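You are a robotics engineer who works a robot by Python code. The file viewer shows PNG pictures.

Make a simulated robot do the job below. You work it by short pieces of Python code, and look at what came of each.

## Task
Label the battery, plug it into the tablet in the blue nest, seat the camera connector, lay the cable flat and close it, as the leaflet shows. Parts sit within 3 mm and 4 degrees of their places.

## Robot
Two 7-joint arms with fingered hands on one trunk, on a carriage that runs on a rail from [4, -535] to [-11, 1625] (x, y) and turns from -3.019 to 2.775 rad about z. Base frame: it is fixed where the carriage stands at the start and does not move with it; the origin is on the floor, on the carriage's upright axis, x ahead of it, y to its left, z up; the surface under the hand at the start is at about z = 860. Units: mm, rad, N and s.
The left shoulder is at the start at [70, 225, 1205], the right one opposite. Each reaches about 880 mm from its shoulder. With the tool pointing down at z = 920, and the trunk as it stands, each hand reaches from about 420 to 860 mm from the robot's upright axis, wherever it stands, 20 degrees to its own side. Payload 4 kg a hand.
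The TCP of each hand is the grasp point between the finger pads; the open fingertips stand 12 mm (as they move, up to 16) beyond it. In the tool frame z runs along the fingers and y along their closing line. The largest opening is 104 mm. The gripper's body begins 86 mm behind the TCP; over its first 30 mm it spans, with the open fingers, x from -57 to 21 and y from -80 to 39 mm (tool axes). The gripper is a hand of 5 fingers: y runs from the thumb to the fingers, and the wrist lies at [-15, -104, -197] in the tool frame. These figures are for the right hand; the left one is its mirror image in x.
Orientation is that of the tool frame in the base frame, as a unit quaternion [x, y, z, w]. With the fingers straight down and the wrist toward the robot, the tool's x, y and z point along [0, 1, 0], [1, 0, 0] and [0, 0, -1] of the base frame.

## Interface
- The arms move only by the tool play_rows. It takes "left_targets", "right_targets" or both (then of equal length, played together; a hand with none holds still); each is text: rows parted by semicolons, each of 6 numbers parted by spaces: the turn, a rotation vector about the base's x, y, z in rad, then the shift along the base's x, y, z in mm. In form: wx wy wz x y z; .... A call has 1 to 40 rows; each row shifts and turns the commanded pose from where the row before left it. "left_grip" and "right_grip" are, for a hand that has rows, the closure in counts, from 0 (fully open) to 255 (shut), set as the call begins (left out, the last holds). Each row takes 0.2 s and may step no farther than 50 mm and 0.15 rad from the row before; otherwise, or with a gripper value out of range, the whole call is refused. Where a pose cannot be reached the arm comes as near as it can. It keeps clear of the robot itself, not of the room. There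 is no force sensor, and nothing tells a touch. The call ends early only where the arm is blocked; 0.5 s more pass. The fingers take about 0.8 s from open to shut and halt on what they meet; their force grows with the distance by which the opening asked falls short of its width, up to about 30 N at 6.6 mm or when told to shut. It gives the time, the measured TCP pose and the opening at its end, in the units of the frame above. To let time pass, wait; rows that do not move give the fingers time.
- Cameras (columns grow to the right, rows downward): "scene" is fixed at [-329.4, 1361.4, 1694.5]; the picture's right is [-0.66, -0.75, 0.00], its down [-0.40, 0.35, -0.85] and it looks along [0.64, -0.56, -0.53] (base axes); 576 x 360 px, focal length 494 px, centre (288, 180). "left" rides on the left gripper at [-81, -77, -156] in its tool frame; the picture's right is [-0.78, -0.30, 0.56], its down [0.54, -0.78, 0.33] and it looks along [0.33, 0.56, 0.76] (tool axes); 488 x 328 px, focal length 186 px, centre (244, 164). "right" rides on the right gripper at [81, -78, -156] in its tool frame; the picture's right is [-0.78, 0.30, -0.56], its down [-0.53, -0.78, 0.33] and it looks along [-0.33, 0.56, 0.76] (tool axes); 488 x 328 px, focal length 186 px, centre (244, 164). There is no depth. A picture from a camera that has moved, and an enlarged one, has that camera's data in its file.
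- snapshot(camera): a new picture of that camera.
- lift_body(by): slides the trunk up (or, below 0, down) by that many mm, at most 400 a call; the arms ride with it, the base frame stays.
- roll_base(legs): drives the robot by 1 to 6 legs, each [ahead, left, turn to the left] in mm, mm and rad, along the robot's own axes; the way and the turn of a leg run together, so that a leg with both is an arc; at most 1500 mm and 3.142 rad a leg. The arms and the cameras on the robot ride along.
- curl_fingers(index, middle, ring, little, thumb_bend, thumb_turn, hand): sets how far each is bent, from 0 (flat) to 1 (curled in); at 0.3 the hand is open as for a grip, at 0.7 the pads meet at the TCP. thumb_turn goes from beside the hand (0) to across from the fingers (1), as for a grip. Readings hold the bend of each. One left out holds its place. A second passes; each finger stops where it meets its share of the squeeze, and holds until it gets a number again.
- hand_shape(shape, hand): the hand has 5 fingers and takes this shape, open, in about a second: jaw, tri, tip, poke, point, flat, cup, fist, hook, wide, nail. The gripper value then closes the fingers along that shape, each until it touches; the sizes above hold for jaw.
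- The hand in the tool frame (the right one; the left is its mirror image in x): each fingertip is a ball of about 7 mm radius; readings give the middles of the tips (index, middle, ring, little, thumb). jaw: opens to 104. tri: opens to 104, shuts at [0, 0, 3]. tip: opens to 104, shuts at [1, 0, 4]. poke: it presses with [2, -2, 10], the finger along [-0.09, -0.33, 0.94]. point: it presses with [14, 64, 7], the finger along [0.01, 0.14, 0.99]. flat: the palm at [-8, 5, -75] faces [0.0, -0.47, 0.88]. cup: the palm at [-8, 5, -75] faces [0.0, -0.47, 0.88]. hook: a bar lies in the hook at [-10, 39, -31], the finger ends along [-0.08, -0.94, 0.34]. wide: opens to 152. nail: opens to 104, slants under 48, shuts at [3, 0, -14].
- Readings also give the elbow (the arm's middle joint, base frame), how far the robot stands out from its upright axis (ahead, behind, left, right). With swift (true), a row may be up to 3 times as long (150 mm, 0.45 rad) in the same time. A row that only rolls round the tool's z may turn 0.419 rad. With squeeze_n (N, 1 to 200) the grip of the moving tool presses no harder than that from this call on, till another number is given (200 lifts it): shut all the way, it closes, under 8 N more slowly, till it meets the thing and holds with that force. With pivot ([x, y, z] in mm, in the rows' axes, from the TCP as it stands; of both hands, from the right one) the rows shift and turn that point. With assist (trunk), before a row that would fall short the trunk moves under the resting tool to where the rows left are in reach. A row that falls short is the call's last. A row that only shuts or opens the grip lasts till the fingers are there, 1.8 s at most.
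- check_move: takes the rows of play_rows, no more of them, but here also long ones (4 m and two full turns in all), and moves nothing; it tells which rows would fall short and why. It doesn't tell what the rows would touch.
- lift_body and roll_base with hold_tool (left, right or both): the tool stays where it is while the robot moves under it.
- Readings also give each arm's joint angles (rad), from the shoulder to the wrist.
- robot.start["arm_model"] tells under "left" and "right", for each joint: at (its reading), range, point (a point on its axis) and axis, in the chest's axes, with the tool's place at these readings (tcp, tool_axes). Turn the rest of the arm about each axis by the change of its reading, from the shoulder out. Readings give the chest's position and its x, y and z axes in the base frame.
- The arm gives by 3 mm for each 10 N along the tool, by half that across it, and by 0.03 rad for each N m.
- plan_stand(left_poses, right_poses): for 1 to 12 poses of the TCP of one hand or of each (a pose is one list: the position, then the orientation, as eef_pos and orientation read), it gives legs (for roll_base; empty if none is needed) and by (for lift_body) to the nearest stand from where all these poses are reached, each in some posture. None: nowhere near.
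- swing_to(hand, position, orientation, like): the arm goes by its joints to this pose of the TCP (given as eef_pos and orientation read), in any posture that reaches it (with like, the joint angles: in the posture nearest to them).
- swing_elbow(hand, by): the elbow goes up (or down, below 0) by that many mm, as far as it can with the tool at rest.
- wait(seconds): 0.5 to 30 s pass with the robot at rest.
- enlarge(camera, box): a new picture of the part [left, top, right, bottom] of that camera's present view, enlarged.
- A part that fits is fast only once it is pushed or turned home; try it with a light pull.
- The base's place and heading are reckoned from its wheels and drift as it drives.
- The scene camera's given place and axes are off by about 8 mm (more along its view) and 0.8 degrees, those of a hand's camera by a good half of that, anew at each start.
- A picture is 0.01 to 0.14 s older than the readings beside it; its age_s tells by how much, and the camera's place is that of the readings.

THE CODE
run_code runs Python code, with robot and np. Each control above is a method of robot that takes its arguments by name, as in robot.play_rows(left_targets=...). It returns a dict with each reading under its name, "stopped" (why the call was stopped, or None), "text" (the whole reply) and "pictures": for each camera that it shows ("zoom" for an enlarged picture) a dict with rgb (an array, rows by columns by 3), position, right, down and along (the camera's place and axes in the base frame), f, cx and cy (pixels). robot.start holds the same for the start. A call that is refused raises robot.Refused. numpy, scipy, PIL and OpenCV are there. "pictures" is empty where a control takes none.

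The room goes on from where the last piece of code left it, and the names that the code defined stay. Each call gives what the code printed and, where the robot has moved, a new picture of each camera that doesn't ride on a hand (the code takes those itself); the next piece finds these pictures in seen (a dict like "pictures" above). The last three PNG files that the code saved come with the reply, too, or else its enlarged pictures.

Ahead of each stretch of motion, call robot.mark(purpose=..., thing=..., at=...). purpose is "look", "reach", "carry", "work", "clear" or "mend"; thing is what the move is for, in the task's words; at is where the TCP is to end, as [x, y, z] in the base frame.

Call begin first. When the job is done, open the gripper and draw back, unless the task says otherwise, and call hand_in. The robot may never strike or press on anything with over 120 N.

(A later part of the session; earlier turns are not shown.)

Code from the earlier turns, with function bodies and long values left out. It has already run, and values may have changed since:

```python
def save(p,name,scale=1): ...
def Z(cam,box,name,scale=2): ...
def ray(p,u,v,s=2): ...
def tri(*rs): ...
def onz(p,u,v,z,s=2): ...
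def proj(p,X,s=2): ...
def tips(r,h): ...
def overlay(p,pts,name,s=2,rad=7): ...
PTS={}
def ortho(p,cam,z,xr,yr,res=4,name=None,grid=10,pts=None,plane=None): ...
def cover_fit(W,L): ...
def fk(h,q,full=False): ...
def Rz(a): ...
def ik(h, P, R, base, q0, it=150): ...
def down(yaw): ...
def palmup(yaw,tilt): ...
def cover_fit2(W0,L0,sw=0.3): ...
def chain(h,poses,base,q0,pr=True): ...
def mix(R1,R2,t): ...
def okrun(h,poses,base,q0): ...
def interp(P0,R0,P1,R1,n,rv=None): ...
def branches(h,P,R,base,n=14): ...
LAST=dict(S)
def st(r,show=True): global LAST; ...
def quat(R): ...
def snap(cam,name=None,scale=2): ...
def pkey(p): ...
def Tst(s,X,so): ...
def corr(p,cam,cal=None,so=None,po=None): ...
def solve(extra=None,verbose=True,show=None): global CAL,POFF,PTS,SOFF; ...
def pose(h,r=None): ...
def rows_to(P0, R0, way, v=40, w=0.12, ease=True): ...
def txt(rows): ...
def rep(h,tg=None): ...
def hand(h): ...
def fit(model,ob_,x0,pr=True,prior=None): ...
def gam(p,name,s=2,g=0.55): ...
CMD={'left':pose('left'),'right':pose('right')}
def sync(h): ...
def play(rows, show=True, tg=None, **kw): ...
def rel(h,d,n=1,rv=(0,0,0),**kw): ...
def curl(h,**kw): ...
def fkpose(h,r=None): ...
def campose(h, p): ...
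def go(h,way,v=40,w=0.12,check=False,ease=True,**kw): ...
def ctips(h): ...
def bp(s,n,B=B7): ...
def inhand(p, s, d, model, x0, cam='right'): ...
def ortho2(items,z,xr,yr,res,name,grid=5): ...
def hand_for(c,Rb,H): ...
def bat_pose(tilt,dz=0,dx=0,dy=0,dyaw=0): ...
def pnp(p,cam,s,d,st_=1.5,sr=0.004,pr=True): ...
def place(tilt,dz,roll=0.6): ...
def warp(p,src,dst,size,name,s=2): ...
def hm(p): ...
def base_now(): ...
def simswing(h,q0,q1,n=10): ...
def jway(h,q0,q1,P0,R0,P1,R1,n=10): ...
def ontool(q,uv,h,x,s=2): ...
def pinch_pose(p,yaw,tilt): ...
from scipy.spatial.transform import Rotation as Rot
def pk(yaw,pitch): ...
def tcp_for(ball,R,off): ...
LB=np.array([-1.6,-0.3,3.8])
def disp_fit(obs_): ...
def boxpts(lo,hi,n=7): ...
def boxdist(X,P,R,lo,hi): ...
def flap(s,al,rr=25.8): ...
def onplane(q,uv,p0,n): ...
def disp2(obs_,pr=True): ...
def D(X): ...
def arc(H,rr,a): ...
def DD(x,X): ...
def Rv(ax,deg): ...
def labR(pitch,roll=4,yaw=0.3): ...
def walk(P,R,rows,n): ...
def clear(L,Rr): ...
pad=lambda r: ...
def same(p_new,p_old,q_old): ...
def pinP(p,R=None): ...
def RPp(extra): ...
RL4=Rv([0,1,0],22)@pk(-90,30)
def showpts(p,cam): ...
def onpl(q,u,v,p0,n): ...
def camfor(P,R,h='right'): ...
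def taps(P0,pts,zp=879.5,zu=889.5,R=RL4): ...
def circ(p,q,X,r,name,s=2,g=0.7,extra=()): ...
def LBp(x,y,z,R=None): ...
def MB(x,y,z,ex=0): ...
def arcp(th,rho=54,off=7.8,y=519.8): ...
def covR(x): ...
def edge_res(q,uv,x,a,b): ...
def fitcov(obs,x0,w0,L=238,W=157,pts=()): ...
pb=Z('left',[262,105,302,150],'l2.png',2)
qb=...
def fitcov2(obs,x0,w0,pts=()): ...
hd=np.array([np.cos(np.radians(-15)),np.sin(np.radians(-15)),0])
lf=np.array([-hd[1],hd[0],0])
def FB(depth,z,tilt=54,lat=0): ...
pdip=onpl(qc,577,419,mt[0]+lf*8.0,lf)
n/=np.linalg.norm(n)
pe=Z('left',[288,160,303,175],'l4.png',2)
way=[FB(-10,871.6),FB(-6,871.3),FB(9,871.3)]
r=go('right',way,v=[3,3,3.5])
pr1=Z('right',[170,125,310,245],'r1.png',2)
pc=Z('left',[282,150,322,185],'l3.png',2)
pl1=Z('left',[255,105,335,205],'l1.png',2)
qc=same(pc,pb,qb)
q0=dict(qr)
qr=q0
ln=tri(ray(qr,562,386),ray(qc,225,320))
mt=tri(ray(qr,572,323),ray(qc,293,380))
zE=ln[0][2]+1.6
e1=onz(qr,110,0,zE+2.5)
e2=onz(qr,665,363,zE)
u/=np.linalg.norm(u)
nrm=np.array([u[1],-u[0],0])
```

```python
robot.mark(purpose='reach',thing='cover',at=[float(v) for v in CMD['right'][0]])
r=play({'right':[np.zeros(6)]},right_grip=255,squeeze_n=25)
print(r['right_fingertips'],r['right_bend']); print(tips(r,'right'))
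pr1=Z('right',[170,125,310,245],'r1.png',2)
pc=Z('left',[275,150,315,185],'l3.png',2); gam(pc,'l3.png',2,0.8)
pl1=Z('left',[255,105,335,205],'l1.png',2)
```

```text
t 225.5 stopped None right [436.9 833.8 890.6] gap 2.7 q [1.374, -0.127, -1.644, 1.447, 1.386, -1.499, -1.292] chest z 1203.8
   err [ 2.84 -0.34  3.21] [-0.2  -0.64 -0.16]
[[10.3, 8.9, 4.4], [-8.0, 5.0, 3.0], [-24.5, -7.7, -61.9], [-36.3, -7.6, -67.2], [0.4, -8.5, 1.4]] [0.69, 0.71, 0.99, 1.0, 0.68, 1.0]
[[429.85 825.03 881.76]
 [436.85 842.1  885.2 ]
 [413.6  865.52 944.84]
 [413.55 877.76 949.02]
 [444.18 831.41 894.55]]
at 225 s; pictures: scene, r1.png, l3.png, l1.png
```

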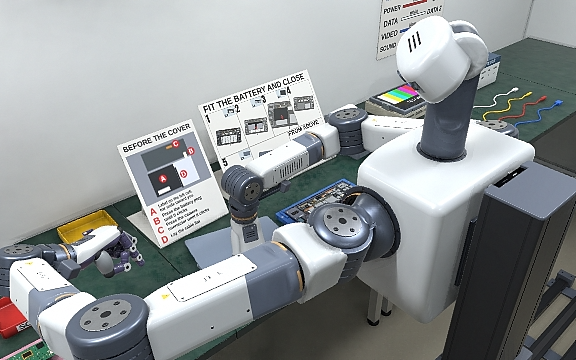

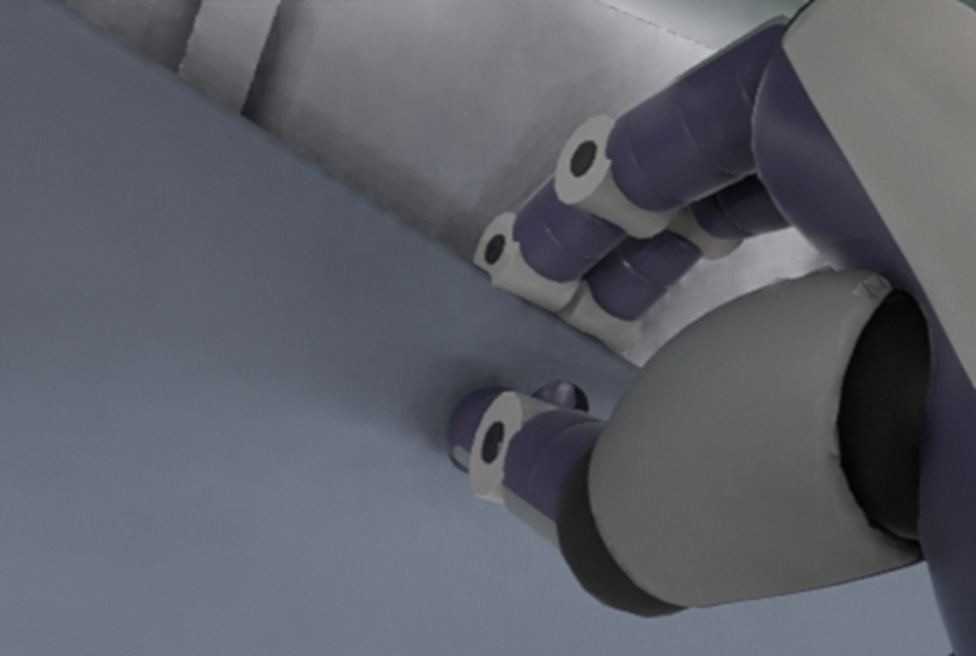

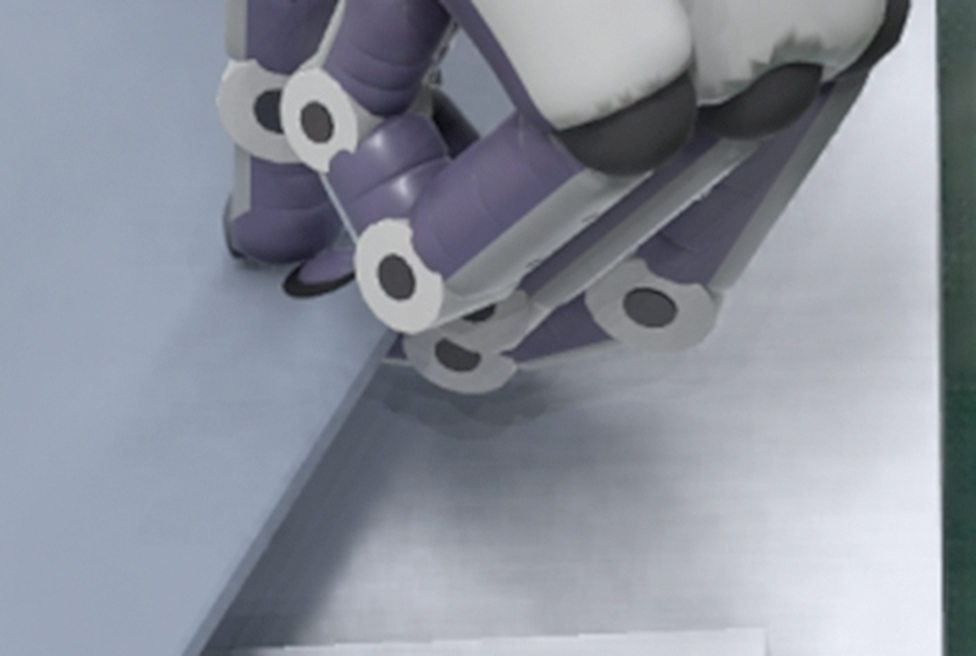

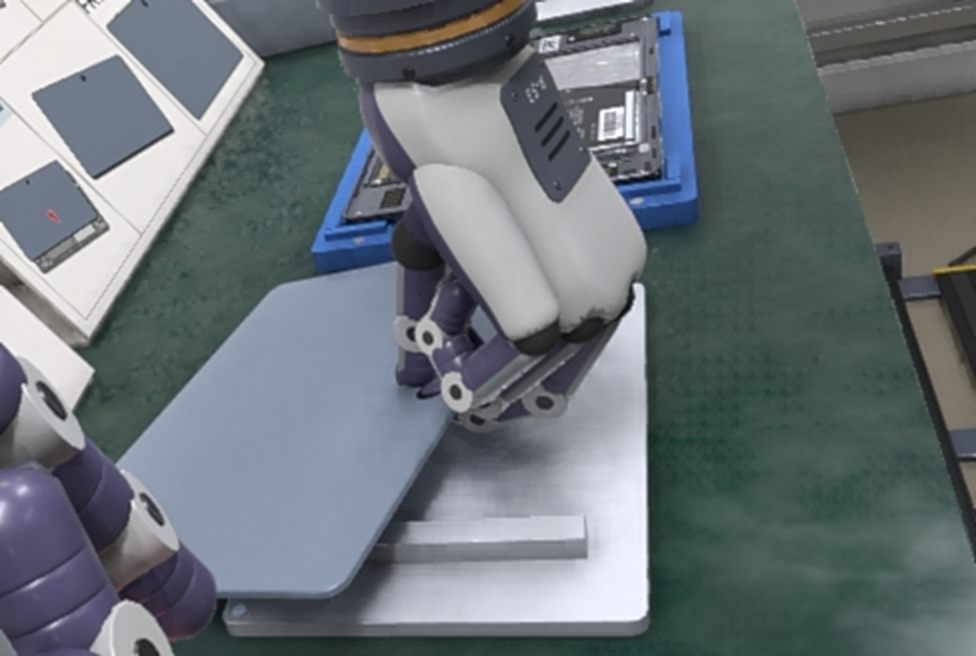

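```python
PC=np.array([1,-1,2.5])
def CP(p,yaw,tilt,roll=0):
    R=Rz(np.radians(yaw))@Rv([1,0,0],roll)@palmup(0,tilt); return (np.array(p,float)-R@PC,R)
p0=CMD['right'][0]+CMD['right'][1]@PC; print(p0)
way=[CP(p0+[0,0,12],-15,50),CP(p0+[2,-0.5,50],-15,34)]
go('right',way,v=8,w=0.05,check=True)
robot.mark(purpose='carry',thing='cover',at=[float(v) for v in way[-1][0]])
r=go('right',way,v=[6,8],w=0.05)
print(r['right_fingertips'],r['right_bend']); print(tips(r,'right'))
pr1=Z('right',[90,100,330,320],'r1.png',2)
pc=Z('left',[270,135,315,180],'l3.png',2); gam(pc,'l3.png',2,0.8)
pl1=Z('left',[250,105,330,205],'l1.png',2)
```

```text
[436.   832.59 885.95]
9 every row is in reach
right fingertips at the last pose, as now bent (base frame): [[434.0, 824.0, 929.0], [440.0, 841.0, 933.0], [399.0, 870.0, 980.0], [398.0, 881.0, 983.0], [444.0, 832.0, 944.0]]
t 227.7 stopped None right [438.1 833.2 938.2] gap 0.9 q [1.438, -0.19, -1.658, 1.595, 1.147, -1.67, -1.093] chest z 1200.8
   err [ 2.38 -0.54  1.68] [-0.16  0.08  0.1 ]
[[8.9, 3.6, 1.6], [-8.3, 4.6, 2.3], [-24.7, -5.7, -65.1], [-36.8, -6.7, -69.7], [1.9, -5.8, 1.3]] [0.71, 0.71, 1.0, 1.0, 0.69, 1.0]
[[435.14 824.76 934.35]
 [439.58 841.38 933.08]
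 [395.43 870.25 979.28]
 [395.4  882.78 982.65]
 [441.79 830.26 942.28]]
at 228 s; pictures: scene, r1.png, l3.png, l1.png
```

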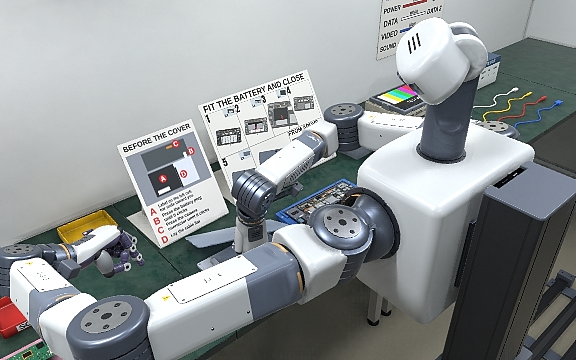

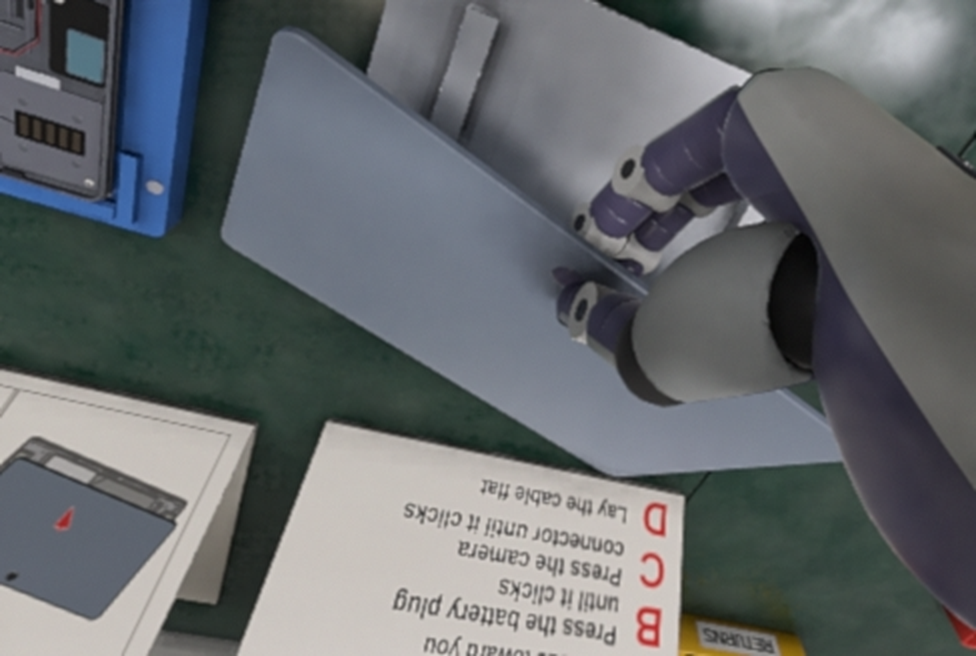

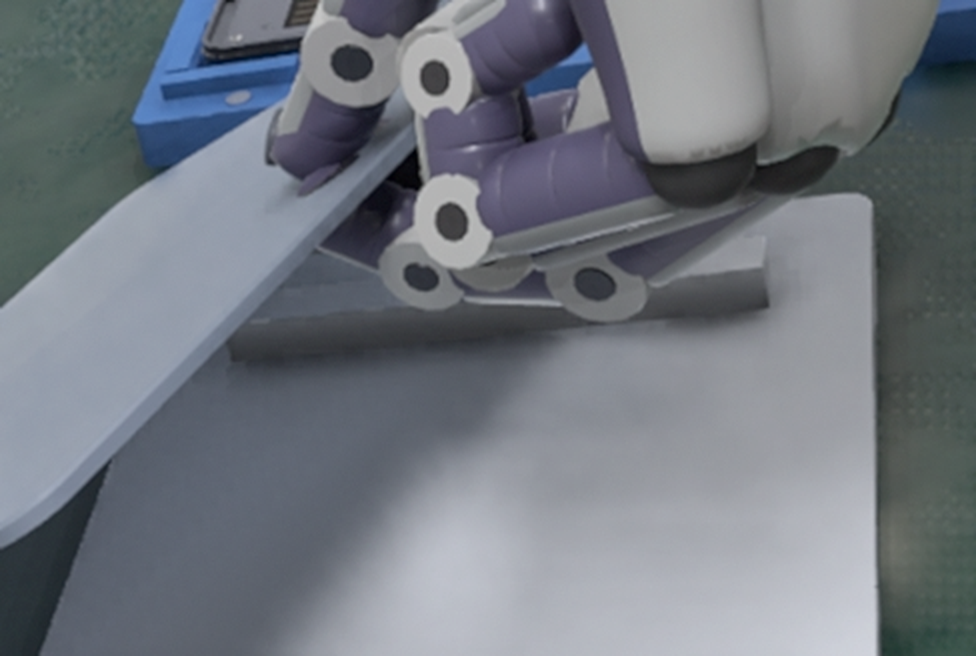

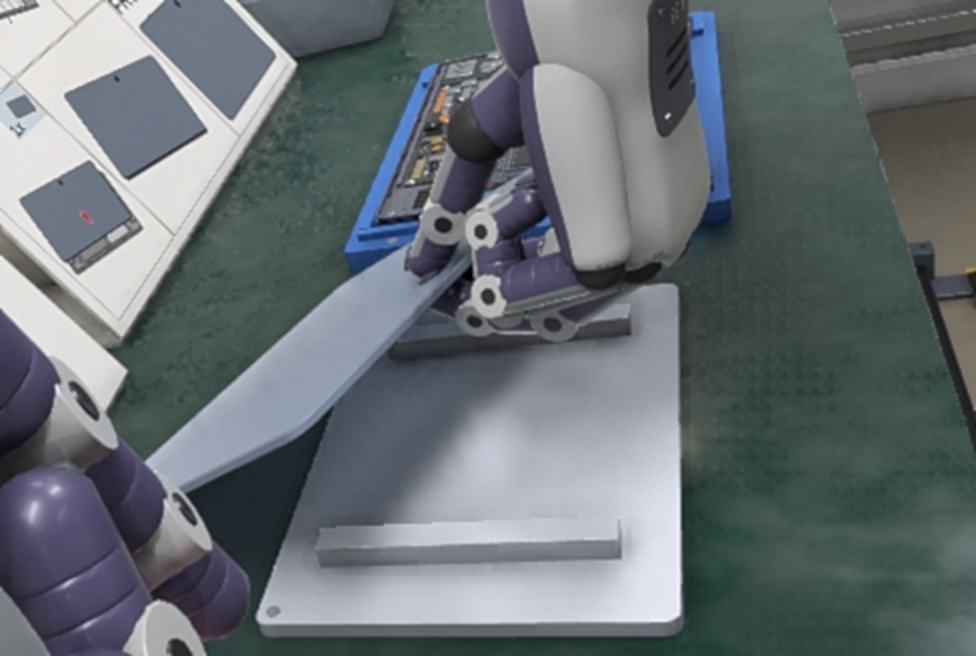

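```python
qr=pnp(pr1,'right',2,{'nscrew fl':(154,187),'screw fl':(89,183),'g fl out':(138,156),'g fl cor':(133,224),'bar a':(499,19),'bar b':(472,5)},st_=2)
pb2=Z('left',[262,105,302,150],'l2.png',2)
ql1=pnp(pl1,'left',2,{'nscrew fl':(394,242),'g fl cor':(359,237),'screw fl':(392,215),'bar L':(620,517)},st_=3)
qc=same(pc,pl1,ql1)
obs=[(qr,'near',(305,38)),(qr,'near',(500,185)),(qr,'near',(640,292)),(qr,'near',(785,395)),(qr,'right',(270,48)),(qr,'right',(224,222)),(qr,'far',(235,250)),(qr,'far',(420,363)),(qr,'far',(595,467)),(qr,'left',(640,474)),(qr,'left',(835,462)),
  (ql1,'far',(325,295)),(ql1,'far',(150,458)),(qc,'right',(165,172)),(qc,'right',(262,112)),(qc,'near',(300,240)),(qc,'near',(70,475)),(ql1,'left',(190,484)),(ql1,'left',(285,437))]
x,res=fitcov2(obs,np.array([495,812,905,-20,30,0,240,160,-65.5,5.]),np.r_[np.full(6,0.01),1,1,1,1]); print(x,res[:-10].round(1))
def covshow(x):
    R=covR(x); L,W=x[6:8]
    for n,l in dict(nl=(-W/2,L/2,0),nr=(-W/2,-L/2,0),fl=(W/2,L/2,0),fr=(W/2,-L/2,0),nm=(-W/2,0,0)).items(): print(n,x[:3]+R@np.array(l))
    print('tips in cover frame',((tips(LAST,'right')[[0,1,4]]-x[:3])@R).round(1).tolist())
covshow(x)
print('leaflet bottom',onz(qr,327,421,861),onz(qr,684,494,861), 'big',onz(qr,257,425,861))
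```

```text
pnp [ 1.   -0.55 -2.22] [0.03 0.02 0.23] [ 1. -1.  1. -1. -1.  3. -1.  1.  0. -2. -2.  1.]
pnp [-1.22  1.39  0.6 ] [-0.04 -0.01  0.15] [-0. -0. -1. -1.  0.  1.  1.  0.]
[494.01 822.47 909.55 -14.33  28.07   4.25 239.85 160.14 -65.5    5.  ] [ 0.8  0.2 -0.7  0.3 -0.4  0.5  0.5 -0.3  0.1 -0.4 -0.1 -1.5  0.   0.5  0.3 -0.4 -0.3  0.2  0.1]
nl [459.2  954.79 955.06]
nr [391.91 725.11 939.38]
fl [596.11 919.83 879.72]
fr [528.82 690.14 864.04]
nm [425.56 839.95 947.22]
tips in cover frame [[-62.5, -12.7, -4.3], [-61.7, 4.4, -6.6], [-61.7, -5.0, 4.6]]
leaflet bottom [632.16 760.63 861.  ] [618.46 984.66 861.  ] big [649.15 725.63 861.  ]
at 228 s; pictures: l2.png
```

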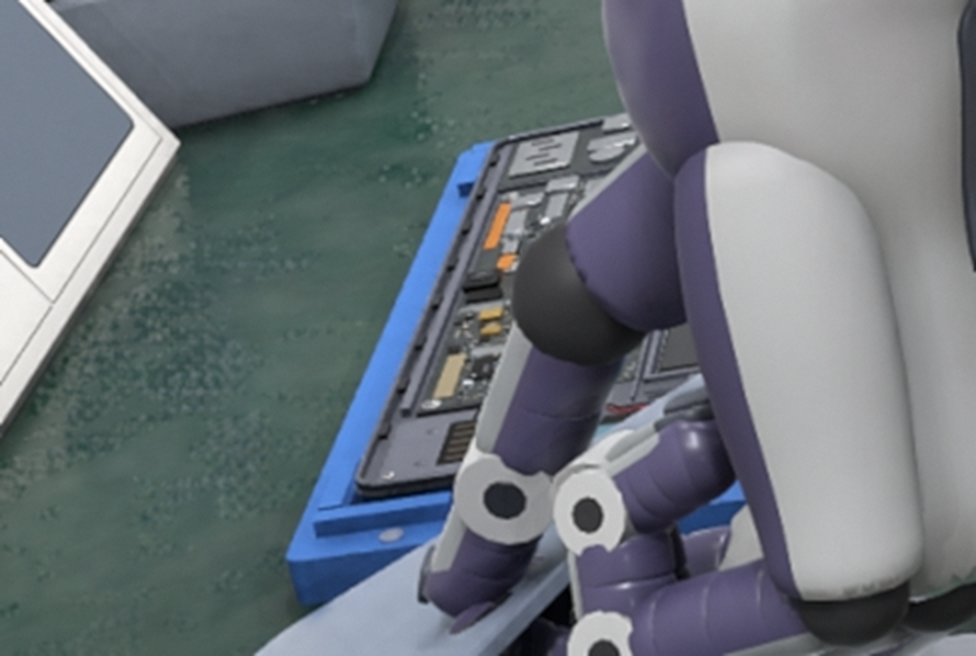

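```python
p0=CMD['right'][0]+CMD['right'][1]@PC
way=[CP(p0+[-2,-1,20],-15,32),CP(p0+[-4,-10,65],-18,30)]
robot.mark(purpose='carry',thing='cover',at=[float(v) for v in way[-1][0]])
r=go('right',way,v=[9,14],w=0.05)
print(r['right_fingertips'],r['right_bend'])
pr1=Z('right',[90,100,330,320],'r1.png',2)
pl1=Z('left',[250,85,330,185],'l1.png',2)
```

```text
t 230.0 stopped None right [ 435.1  822.4 1002.1] gap 0.9 q [1.539, -0.194, -1.578, 1.653, 1.203, -1.792, -1.021] chest z 1202.5
   err [ 3.33 -1.46  0.77] [-0.15  0.07  0.06]
[[8.9, 3.6, 1.6], [-8.8, 2.4, 1.5], [-24.7, -5.7, -65.1], [-36.8, -6.7, -69.7], [1.9, -5.8, 1.3]] [0.71, 0.72, 1.0, 1.0, 0.69, 1.0]
at 230 s; pictures: scene, r1.png, l1.png
```

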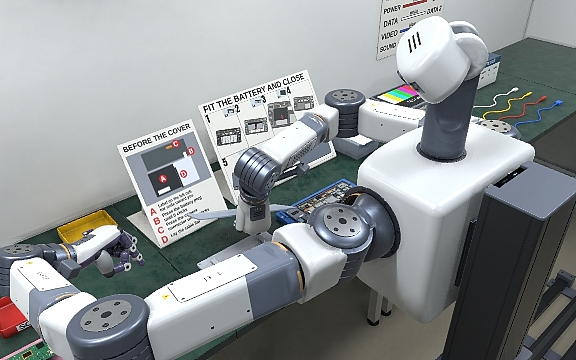

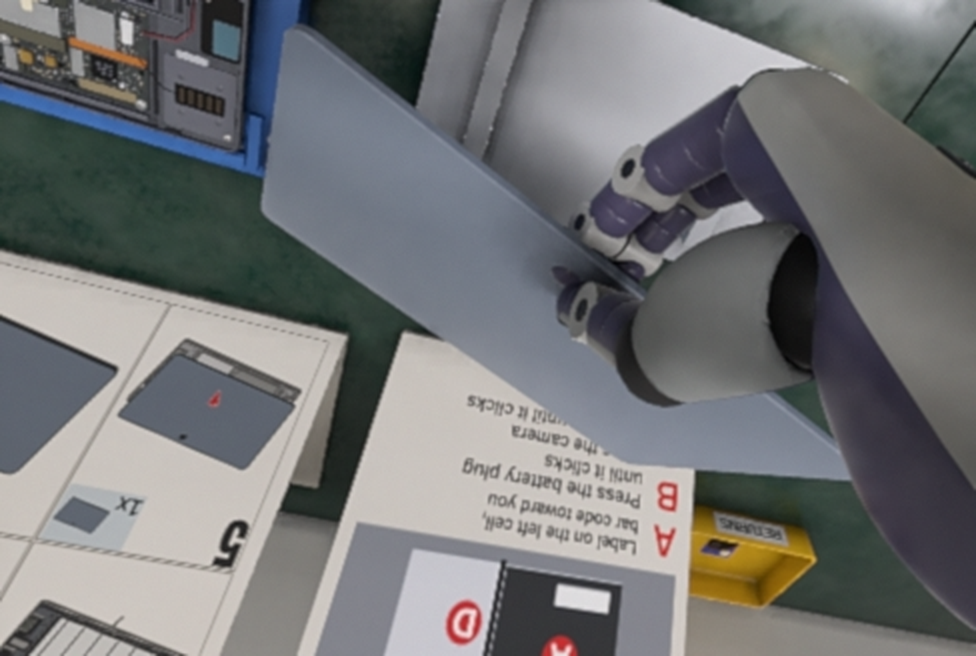

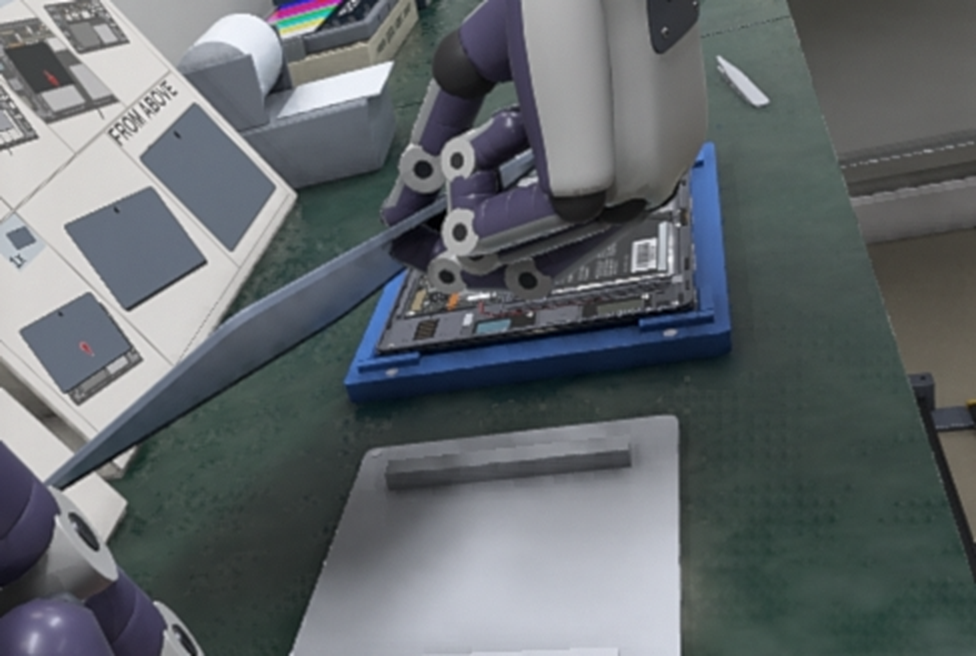

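```python
qr=pnp(pr1,'right',2,{'screw fl':(227,139),'bs fl':(141,105),'g fl out':(264,118),'g fl cor':(257,176)},st_=2)
ql1=pnp(pl1,'left',2,{'nscrew fl':(393,375),'g fl cor':(358,369),'nscrew nl':(671,333),'g nl b':(715,317),'g nl a':(641,324)},st_=3)
obs=[(qr,'near',(318,37)),(qr,'near',(500,184)),(qr,'near',(635,293)),(qr,'near',(785,408)),(qr,'right',(284,48)),(qr,'right',(262,198)),(qr,'far',(272,221)),(qr,'far',(420,323)),(qr,'far',(600,445)),(qr,'left',(660,466)),(qr,'left',(840,478)),
  (ql1,'near',(380,234)),(ql1,'near',(250,309)),(ql1,'left',(205,342)),(ql1,'left',(60,470)),(ql1,'far',(75,483)),(ql1,'far',(390,277))]
x,res=fitcov2(obs,np.array([490,810,975,-18,31,2,240,160,-65.5,5.]),np.r_[np.full(6,0.01),1,1,1,1]); print(x,res[:-10].round(1)); covshow(x)
Pm,Rm=pose('right'); CIH=(Rm.T@(x[:3]-Pm),Rm.T@covR(x)); print(CIH)
```

```text
pnp [-0.13  0.12 -1.95] [0.06 0.1  0.03] [ 1. -1.  1.  1. -3.  1.  0. -5.]
pnp [ 0.18  0.08 -0.02] [ 0.   -0.21 -0.06] [ 0. -1. -1. -1.  0.  1. -0. -1. -0.  3.]
[486.71 813.88 975.21 -15.57  30.69   7.66 239.73 160.01 -65.5    5.  ] [ 0.9  0.  -0.8 -0.2 -0.3  0.7  0.3 -0.2 -0.1  0.1 -1.3  0.1 -0.2 -0.6 -1.   1.1 -0.8]
nl [ 460.18  944.59 1029.78]
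nr [ 380.69  720.1  1002.31]
fl [592.73 907.65 948.1 ]
fr [513.24 683.16 920.63]
nm [ 420.44  832.35 1016.04]
tips in cover frame [[-57.1, -15.4, -5.2], [-56.6, 2.4, -6.0], [-57.3, -7.3, 3.4]]
(array([-7.87, -2.61, 58.23]), array([[-0.04, -0.99,  0.11],
       [ 0.01, -0.12, -0.99],
       [ 1.  , -0.04,  0.02]]))
at 230 s; pictures: none, as the robot has not moved
```

```python
Pc,Rc=CMD['right']; CIHc=(Rc.T@(x[:3]-Pc),Rc.T@covR(x))   # cover in commanded hand frame
PIN=np.array([-57,-7,-1.]) # pinch in cover frame
def HC(pinch,yaw,slope,roll,cih=None):
    t,Rk=CIHc if cih is None else cih
    Rcov=Rot.from_euler('ZYX',[yaw,slope,roll],degrees=True).as_matrix(); c=np.array(pinch,float)-Rcov@PIN
    Rh=Rcov@Rk.T; return (c-Rh@t,Rh)
def corners(P,R,cih=None):
    t,Rk=CIHc if cih is None else cih
    return np.array([P+R@(t+Rk@np.array([a*80,b*120,0.])) for a,b in ((-1,1),(-1,-1),(1,1),(1,-1))])
pin0=x[:3]+covR(x)@PIN; print(pin0)
N=27; way=[]; wl=[]
PL0,RL0=CMD['left']; PL1=np.array([385,748,975.]); RL1=Rv([0,0,1],8)@RL4
for k in range(1,N+1):
    u=k/N; s=(u-np.sin(2*np.pi*u)/(2*np.pi))*0.3+u*0.7 if False else np.interp(k,[0,1,2,3,N-3,N-2,N-1,N],np.cumsum([0,0.3,0.6,0.85,N-6,0.85,0.6,0.3])); s/= (N-6+3.5)
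    p=pin0+(np.array([472,540.5,978])-pin0)*s+np.array([-8,0,20])*np.sin(np.pi*s)
    way.append(HC(p,-15.6+(-179.5+15.6)*s,30.7,7.7-6.5*s))
    sl=np.clip((s-0.1)/0.9,0,1); wl.append((PL0+(PL1-PL0)*sl,mix(RL0,RL1,sl)))
def rows_of(P0,R0,way):
    out=[]
    for P,R in way:
        out.append(np.r_[Rot.from_matrix(R@R0.T).as_rotvec(),P-P0]); P0,R0=P,R
    return out
rr=rows_of(*CMD['right'],way); rl=rows_of(*CMD['left'],wl)
print(max(np.linalg.norm(v[:3]) for v in rr))
for k in range(0,N,2):
    c=corners(*way[k]); lead=min(((625 if cc[1]>740 else 649)+(cc[2]-861)*0.5-cc[0]) for cc in c)
    dl=min(np.linalg.norm(wl[k][0]-cc) for cc in c)
    print(k,way[k][0].round(0),'minz %.0f leaflet %.0f dleft %.0f'%(c[:,2].min(),lead,dl),clear(wl[k],way[k]))
print(corners(*way[-1]).round(1))
print(robot.check_move(right_targets=txt(rr),left_targets=txt(rl))['text'])
```

```text
[ 436.72  820.74 1002.65]
0.11446410246490415
0 [ 432.  821. 1002.] minz 921 leaflet 73 dleft 178 (201, 0, 11)
2 [ 433.  805. 1004.] minz 924 leaflet 62 dleft 206 (204, 0, 11)
4 [ 435.  783. 1007.] minz 928 leaflet 54 dleft 231 (191, 0, 11)
6 [ 438.  760. 1009.] minz 931 leaflet 80 dleft 251 (167, 2, 12)
8 [ 440.  738. 1010.] minz 933 leaflet 90 dleft 274 (148, 2, 12)
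10 [ 444.  715. 1010.] minz 934 leaflet 107 dleft 286 (138, 2, 12)
12 [ 448.  692. 1009.] minz 934 leaflet 131 dleft 249 (139, 2, 12)
14 [ 452.  668. 1007.] minz 932 leaflet 159 dleft 212 (146, 2, 11)
16 [ 456.  645. 1003.] minz 930 leaflet 162 dleft 177 (136, 2, 13)
18 [461. 621. 999.] minz 926 leaflet 170 dleft 148 (139, 2, 13)
20 [466. 597. 993.] minz 921 leaflet 182 dleft 128 (151, 2, 13)
22 [471. 573. 986.] minz 915 leaflet 198 dleft 124 (167, 3, 13)
24 [476. 550. 980.] minz 910 leaflet 215 dleft 134 (184, 3, 13)
26 [478. 539. 977.] minz 907 leaflet 221 dleft 121 (193, 2, 0)
[[491.  413.7 992.9]
 [491.5 653.7 988.6]
 [353.4 412.5 911.2]
 [353.9 652.5 906.9]]
every row is in reach
left fingertips at the last pose, as now bent (base frame): [[385.0, 744.0, 973.0], [406.0, 776.0, 1007.0], [422.0, 785.0, 1006.0], [434.0, 791.0, 1006.0], [391.0, 770.0, 1009.0]]
right fingertips at the last pose, as now bent (base frame): [[480.0, 548.0, 975.0], [481.0, 530.0, 974.0], [534.0, 512.0, 1012.0], [538.0, 500.0, 1015.0], [475.0, 539.0, 983.0]]
at 230 s; pictures: scene
```

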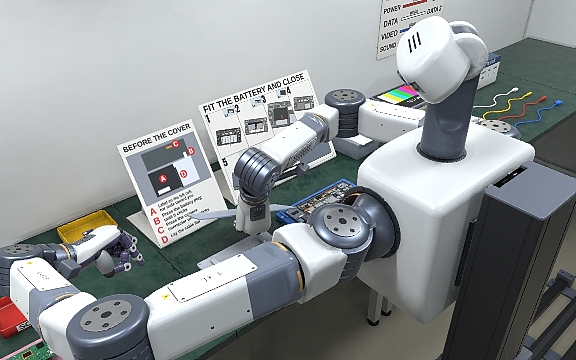

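```python
robot.mark(purpose='carry',thing='cover',at=[float(v) for v in way[-1][0]])
r=play({'left':rl,'right':rr})
print(r['right_fingertips'],r['right_bend'])
pr=robot.snapshot(camera='right')['pictures']['right']; gam(pr,'r_full.png',2,0.9)
pl=robot.snapshot(camera='left')['pictures']['left']; gam(pl,'l_full.png',2,0.9)
```

```text
t 236.7 stopped None left [387.5 746.6 973.6] gap 0.4 q [1.637, 0.974, -2.053, 2.063, -0.218, 0.44, 1.847] chest z 1200.2
   err [ 2.5 -1.4 -1.4] [-0.08 -0.14  0.01]
t 236.7 stopped None right [479.6 540.  978.7] gap 1.0 q [1.634, 0.588, -1.777, 1.372, 1.993, -1.653, 0.71] chest z 1200.2
   err [1.9  0.67 2.15] [-0.07  0.02  0.34]
[[7.9, 4.8, 3.6], [-8.7, 4.2, 2.4], [-24.7, -5.7, -65.1], [-36.8, -6.7, -69.7], [-0.9, -5.1, 1.2]] [0.71, 0.71, 1.0, 1.0, 0.69, 1.0]
at 237 s; pictures: scene, r_full.png, l_full.png
```

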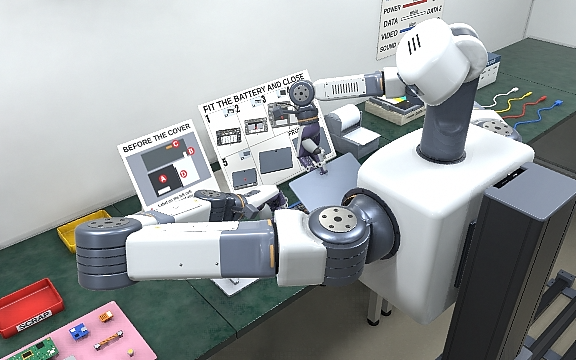

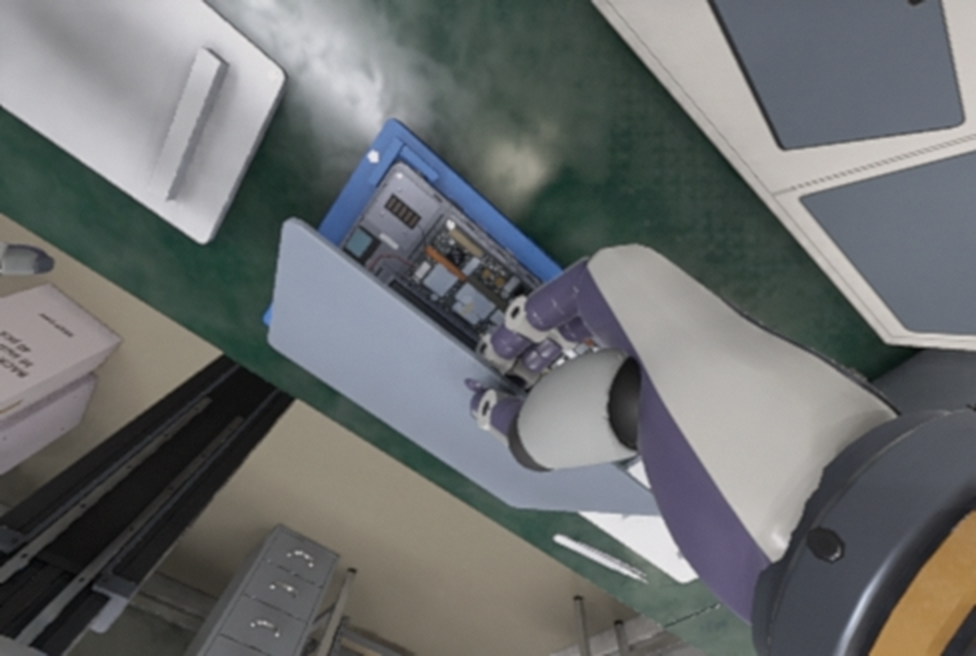

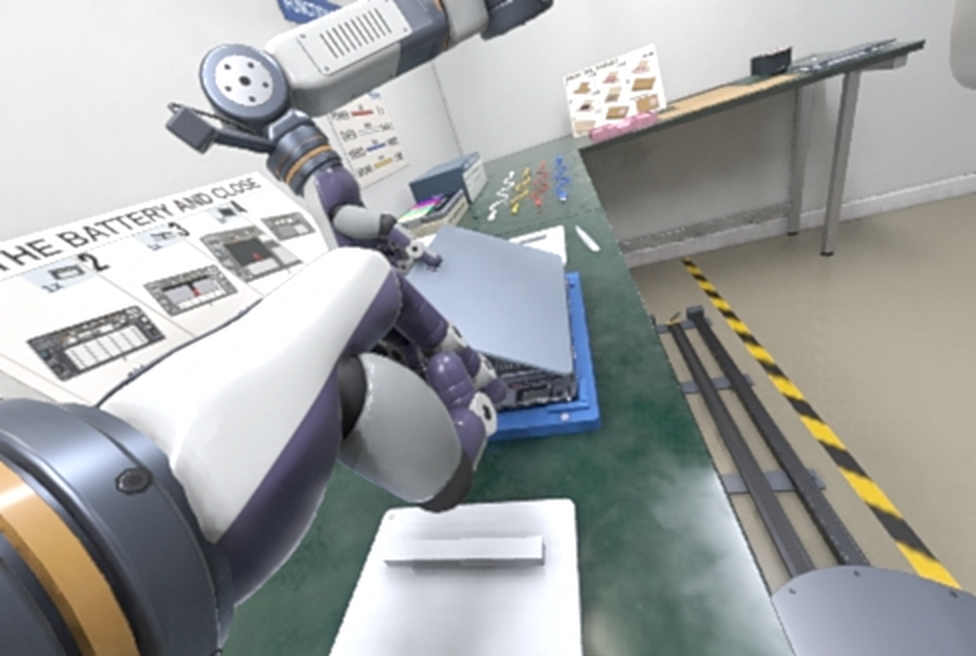

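```python
pr1=Z('right',[120,55,340,265],'r1.png',2)
pl1=Z('left',[200,105,310,225],'l1.png',2)
pl2=Z('left',[240,175,305,222],'l2.png',2); gam(pl2,'l2.png',2,0.7)
showpts(pr1,'right'); showpts(pl2,'left')
```

```text
right {'bs fl': [474, 176], 'bs fr': [703, 374], 'bs m': [559, 286], 'bs nl': [449, 289], 'bs nr': [583, 396], 'nscrew fl': [354, 71], 'nscrew fr': [781, 438], 'nscrew nl': [210, 299], 'nscrew nr': [600, 569], 'screw fl': [396, 101], 'screw nl': [237, 331], 'screw nr': [569, 563], 'screw nr2': [552, 539], 'spk A': [606, 516], 'spk B': [641, 488], 'spk C': [326, 247], 'spk D': [269, 328]}
left {'bs nl': [16, 107], 'nscrew nl': [614, 483], 'screw nl': [622, 327], 'spk C': [85, 329], 'spk D': [509, 270]}
at 237 s; pictures: r1.png, l1.png, l2.png
```

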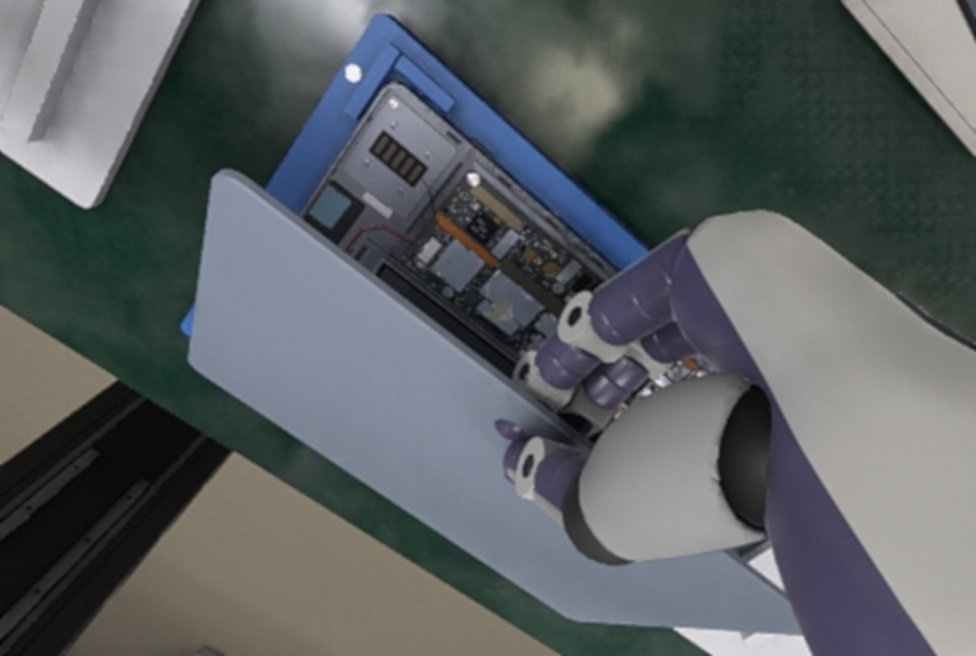

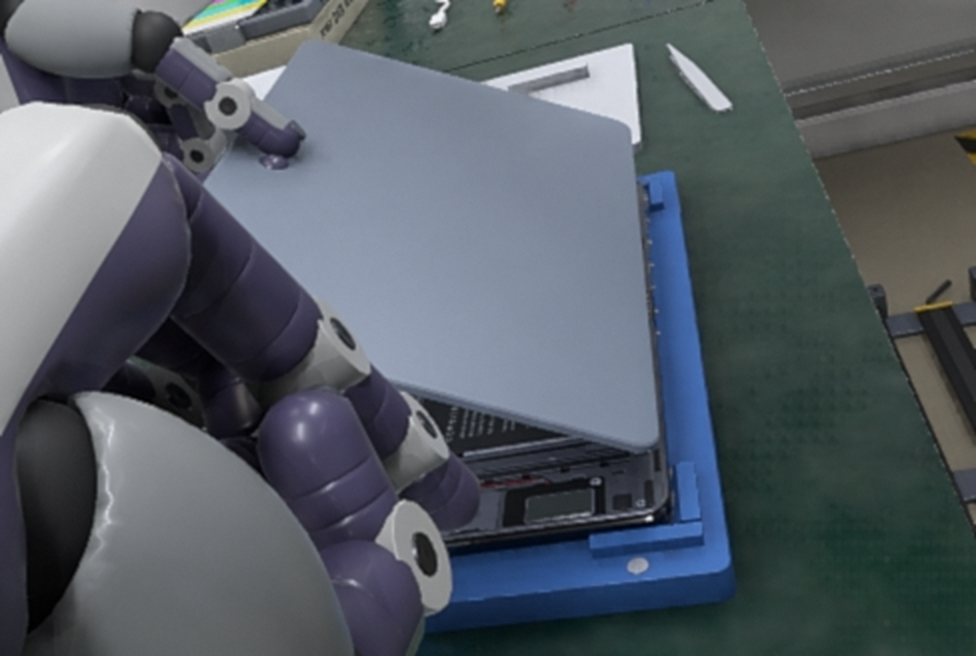

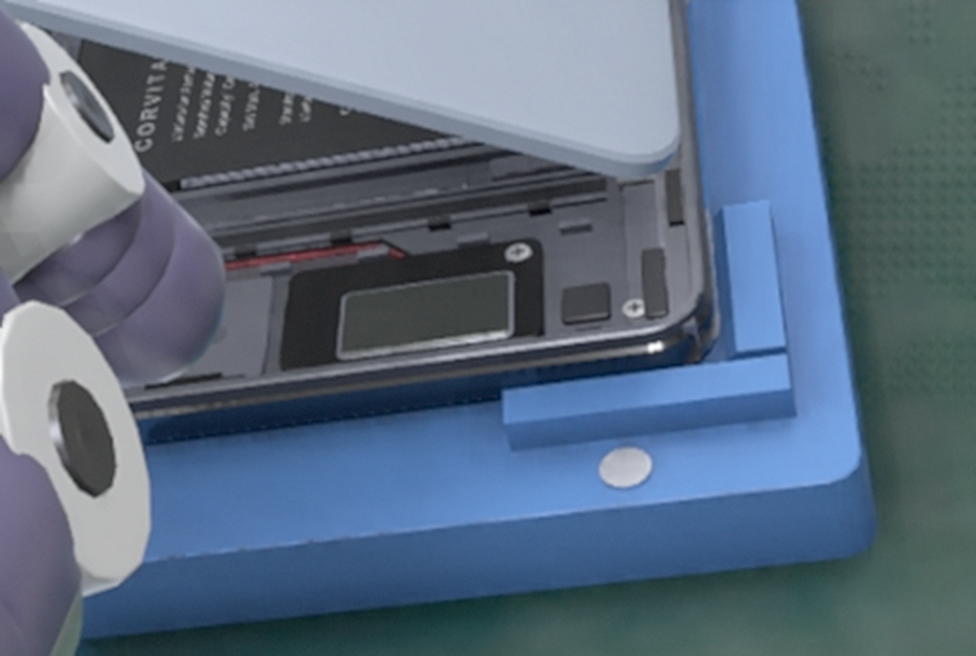

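```python
qr=pnp(pr1,'right',2,{'nscrew fl':(353,73),'screw fl':(394,103),'bs fl':(472,179),'bs m':(557,288),'g fl cor':(390,42),'g fl out':(345,112)},st_=2.5)
ql2=pnp(pl2,'left',2,{'nscrew nl':(626,467),'screw nl':(634,308),'spk D':(517,252),'g nl a':(504,424),'g nl b':(792,387),'g nl c':(769,201)},st_=3)
ql1=same(pl1,pl2,ql2)
print('chk nr guide',proj(ql1,PTS['g nr a'],2))
obs=[(qr,'near',(245,184)),(qr,'near',(420,322)),(qr,'near',(583,448)),(qr,'right',(211,190)),(qr,'right',(189,350)),(qr,'far',(200,373)),(qr,'far',(380,492)),(qr,'far',(555,612)),(qr,'left',(590,622)),(qr,'left',(795,634)),
 (ql1,'left',(325,42)),(ql1,'left',(615,119)),(ql1,'far',(631,138)),(ql2,'far',(667,0)),(ql2,'far',(679,125)),(ql2,'right',(60,7)),(ql2,'right',(615,160)),(ql1,'near',(300,48)),(ql1,'near',(210,175))]
x,res=fitcov2(obs,np.array([423,533,950,-179.5,31,1,240,160,-65.5,5.]),np.r_[np.full(6,0.01),.3,.3,1,1]); print(x,res[:-10].round(1)); covshow(x)
```

```text
pnp [1.02 0.25 0.37] [ 0.04 -0.04  0.09] [ 0.  1.  1.  1.  1. -0.  0. -0. -3.  0. -1. -2.]
pnp [ 2.06  1.69 -0.97] [ 0.02  0.01 -0.12] [-0. -3. -1.  1.  2.  1. -0.  0. -1.  1.  1. -6.]
chk nr guide [664.22 199.77]
[ 425.53  534.57  945.88 -178.48   30.3     1.61  239.61  159.16  -65.5     5.  ] [ 0.4 -0.2 -0.2 -0.   0.3 -0.8  0.2 -0.5  0.6  0.4 -0.4 -0.8  0.4  0.  -0.1  0.4 -0.7 -0.2  0.1]
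nl [495.7  416.63 988.94]
nr [492.74 656.15 983.12]
fl [358.32 412.98 908.64]
fr [355.36 652.51 902.82]
nm [494.22 536.39 986.03]
tips in cover frame [[-60.1, -12.5, -2.7], [-60.5, 4.1, -4.0], [-62.1, -2.6, 6.1]]
at 237 s; pictures: none, as the robot has not moved
```

```python
Pc,Rc=CMD['right']; CIHc=(Rc.T@(x[:3]-Pc),Rc.T@covR(x))
PIN=np.array([-61,-3.5,-0.5]); PH=CIHc[0]+CIHc[1]@PIN; print('pinch in hand',PH)
def pinch_for(xe,yc,ze,slope,yaw=-179.5):
    Rcov=Rot.from_euler('ZYX',[yaw,slope,0],degrees=True).as_matrix()
    return np.array([xe,yc,ze])+Rcov@(PIN-np.array([80,0,0.]))
PA,RA=HC(pinch_for(355.3,533.2,882.5,30.3),-179.5,30.3,0.3)
print('tilt',np.degrees(np.arcsin(-RA[2,2])),RA)
def HB(xe,yc,slope,dt,dyaw=0,droll=0):
    R=Rv([0,0,1],dyaw)@Rv([1,0,0],droll)@Rv([0,1,0],-dt)@RA; return (pinch_for(xe,yc,882.5,slope,-179.5+dyaw)-R@PH,R)
way=[(PA,RA),HB(355.3,533.2,25,4),HB(355.3,533.2,18,12)]
wl=[(tcp_for((375,640,950),RL4,LB),RL4)]
rr=rows_to(*CMD['right'],way,[7,7,7],0.05); rl=rows_to(*CMD['left'],wl,14)
print(len(rr),len(rl),clear(wl[-1],way[-1]))
print(robot.check_move(right_targets=txt(rr))['text'])
robot.mark(purpose='carry',thing='cover',at=[float(v) for v in way[-1][0]])
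r=play({'right':rr})
print(r['right_fingertips'],r['right_bend'])
pr1=Z('right',[80,50,340,300],'r1.png',2)
pl1=Z('left',[200,115,310,225],'l1.png',2)
pl2=Z('left',[240,175,305,222],'l2.png',2); gam(pl2,'l2.png',2,0.7)
showpts(pr1,'right')
```

```text
pinch in hand [ 0.07  0.71 -0.39]
tilt 29.714382815706937 [[-0.02  0.5  -0.87]
 [ 0.99  0.11  0.04]
 [ 0.12 -0.86 -0.5 ]]
9 9 (101, 3, 14)
every row is in reach
right fingertips at the last pose, as now bent (base frame): [[492.0, 546.0, 923.0], [492.0, 529.0, 922.0], [537.0, 509.0, 972.0], [541.0, 497.0, 975.0], [487.0, 536.0, 931.0]]
t 238.9 stopped None right [492.5 538.4 927.9] gap 1.9 q [1.59, 0.654, -1.799, 1.499, 1.817, -1.422, 0.749] chest z 1202.4
   err [3.74 0.66 2.05] [-0.23  0.11 -0.03]
[[9.6, 7.6, 2.8], [-9.3, 4.8, 2.8], [-24.7, -5.7, -65.1], [-36.8, -6.7, -69.7], [-1.8, -3.5, 1.6]] [0.7, 0.71, 1.0, 1.0, 0.69, 1.0]
right {'bs fl': [478, 221], 'bs fr': [706, 401], 'bs m': [564, 323], 'bs nl': [455, 332], 'bs nr': [592, 431], 'nscrew fl': [357, 124], 'nscrew fr': [780, 459], 'nscrew nl': [199, 355], 'nscrew nr': [616, 610], 'screw fl': [399, 151], 'screw nl': [228, 387], 'screw nr': [586, 608], 'screw nr2': [566, 584], 'spk A': [621, 553], 'spk B': [654, 521], 'spk C': [327, 295], 'spk D': [264, 383]}
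at 239 s; pictures: scene, r1.png, l1.png, l2.png
```

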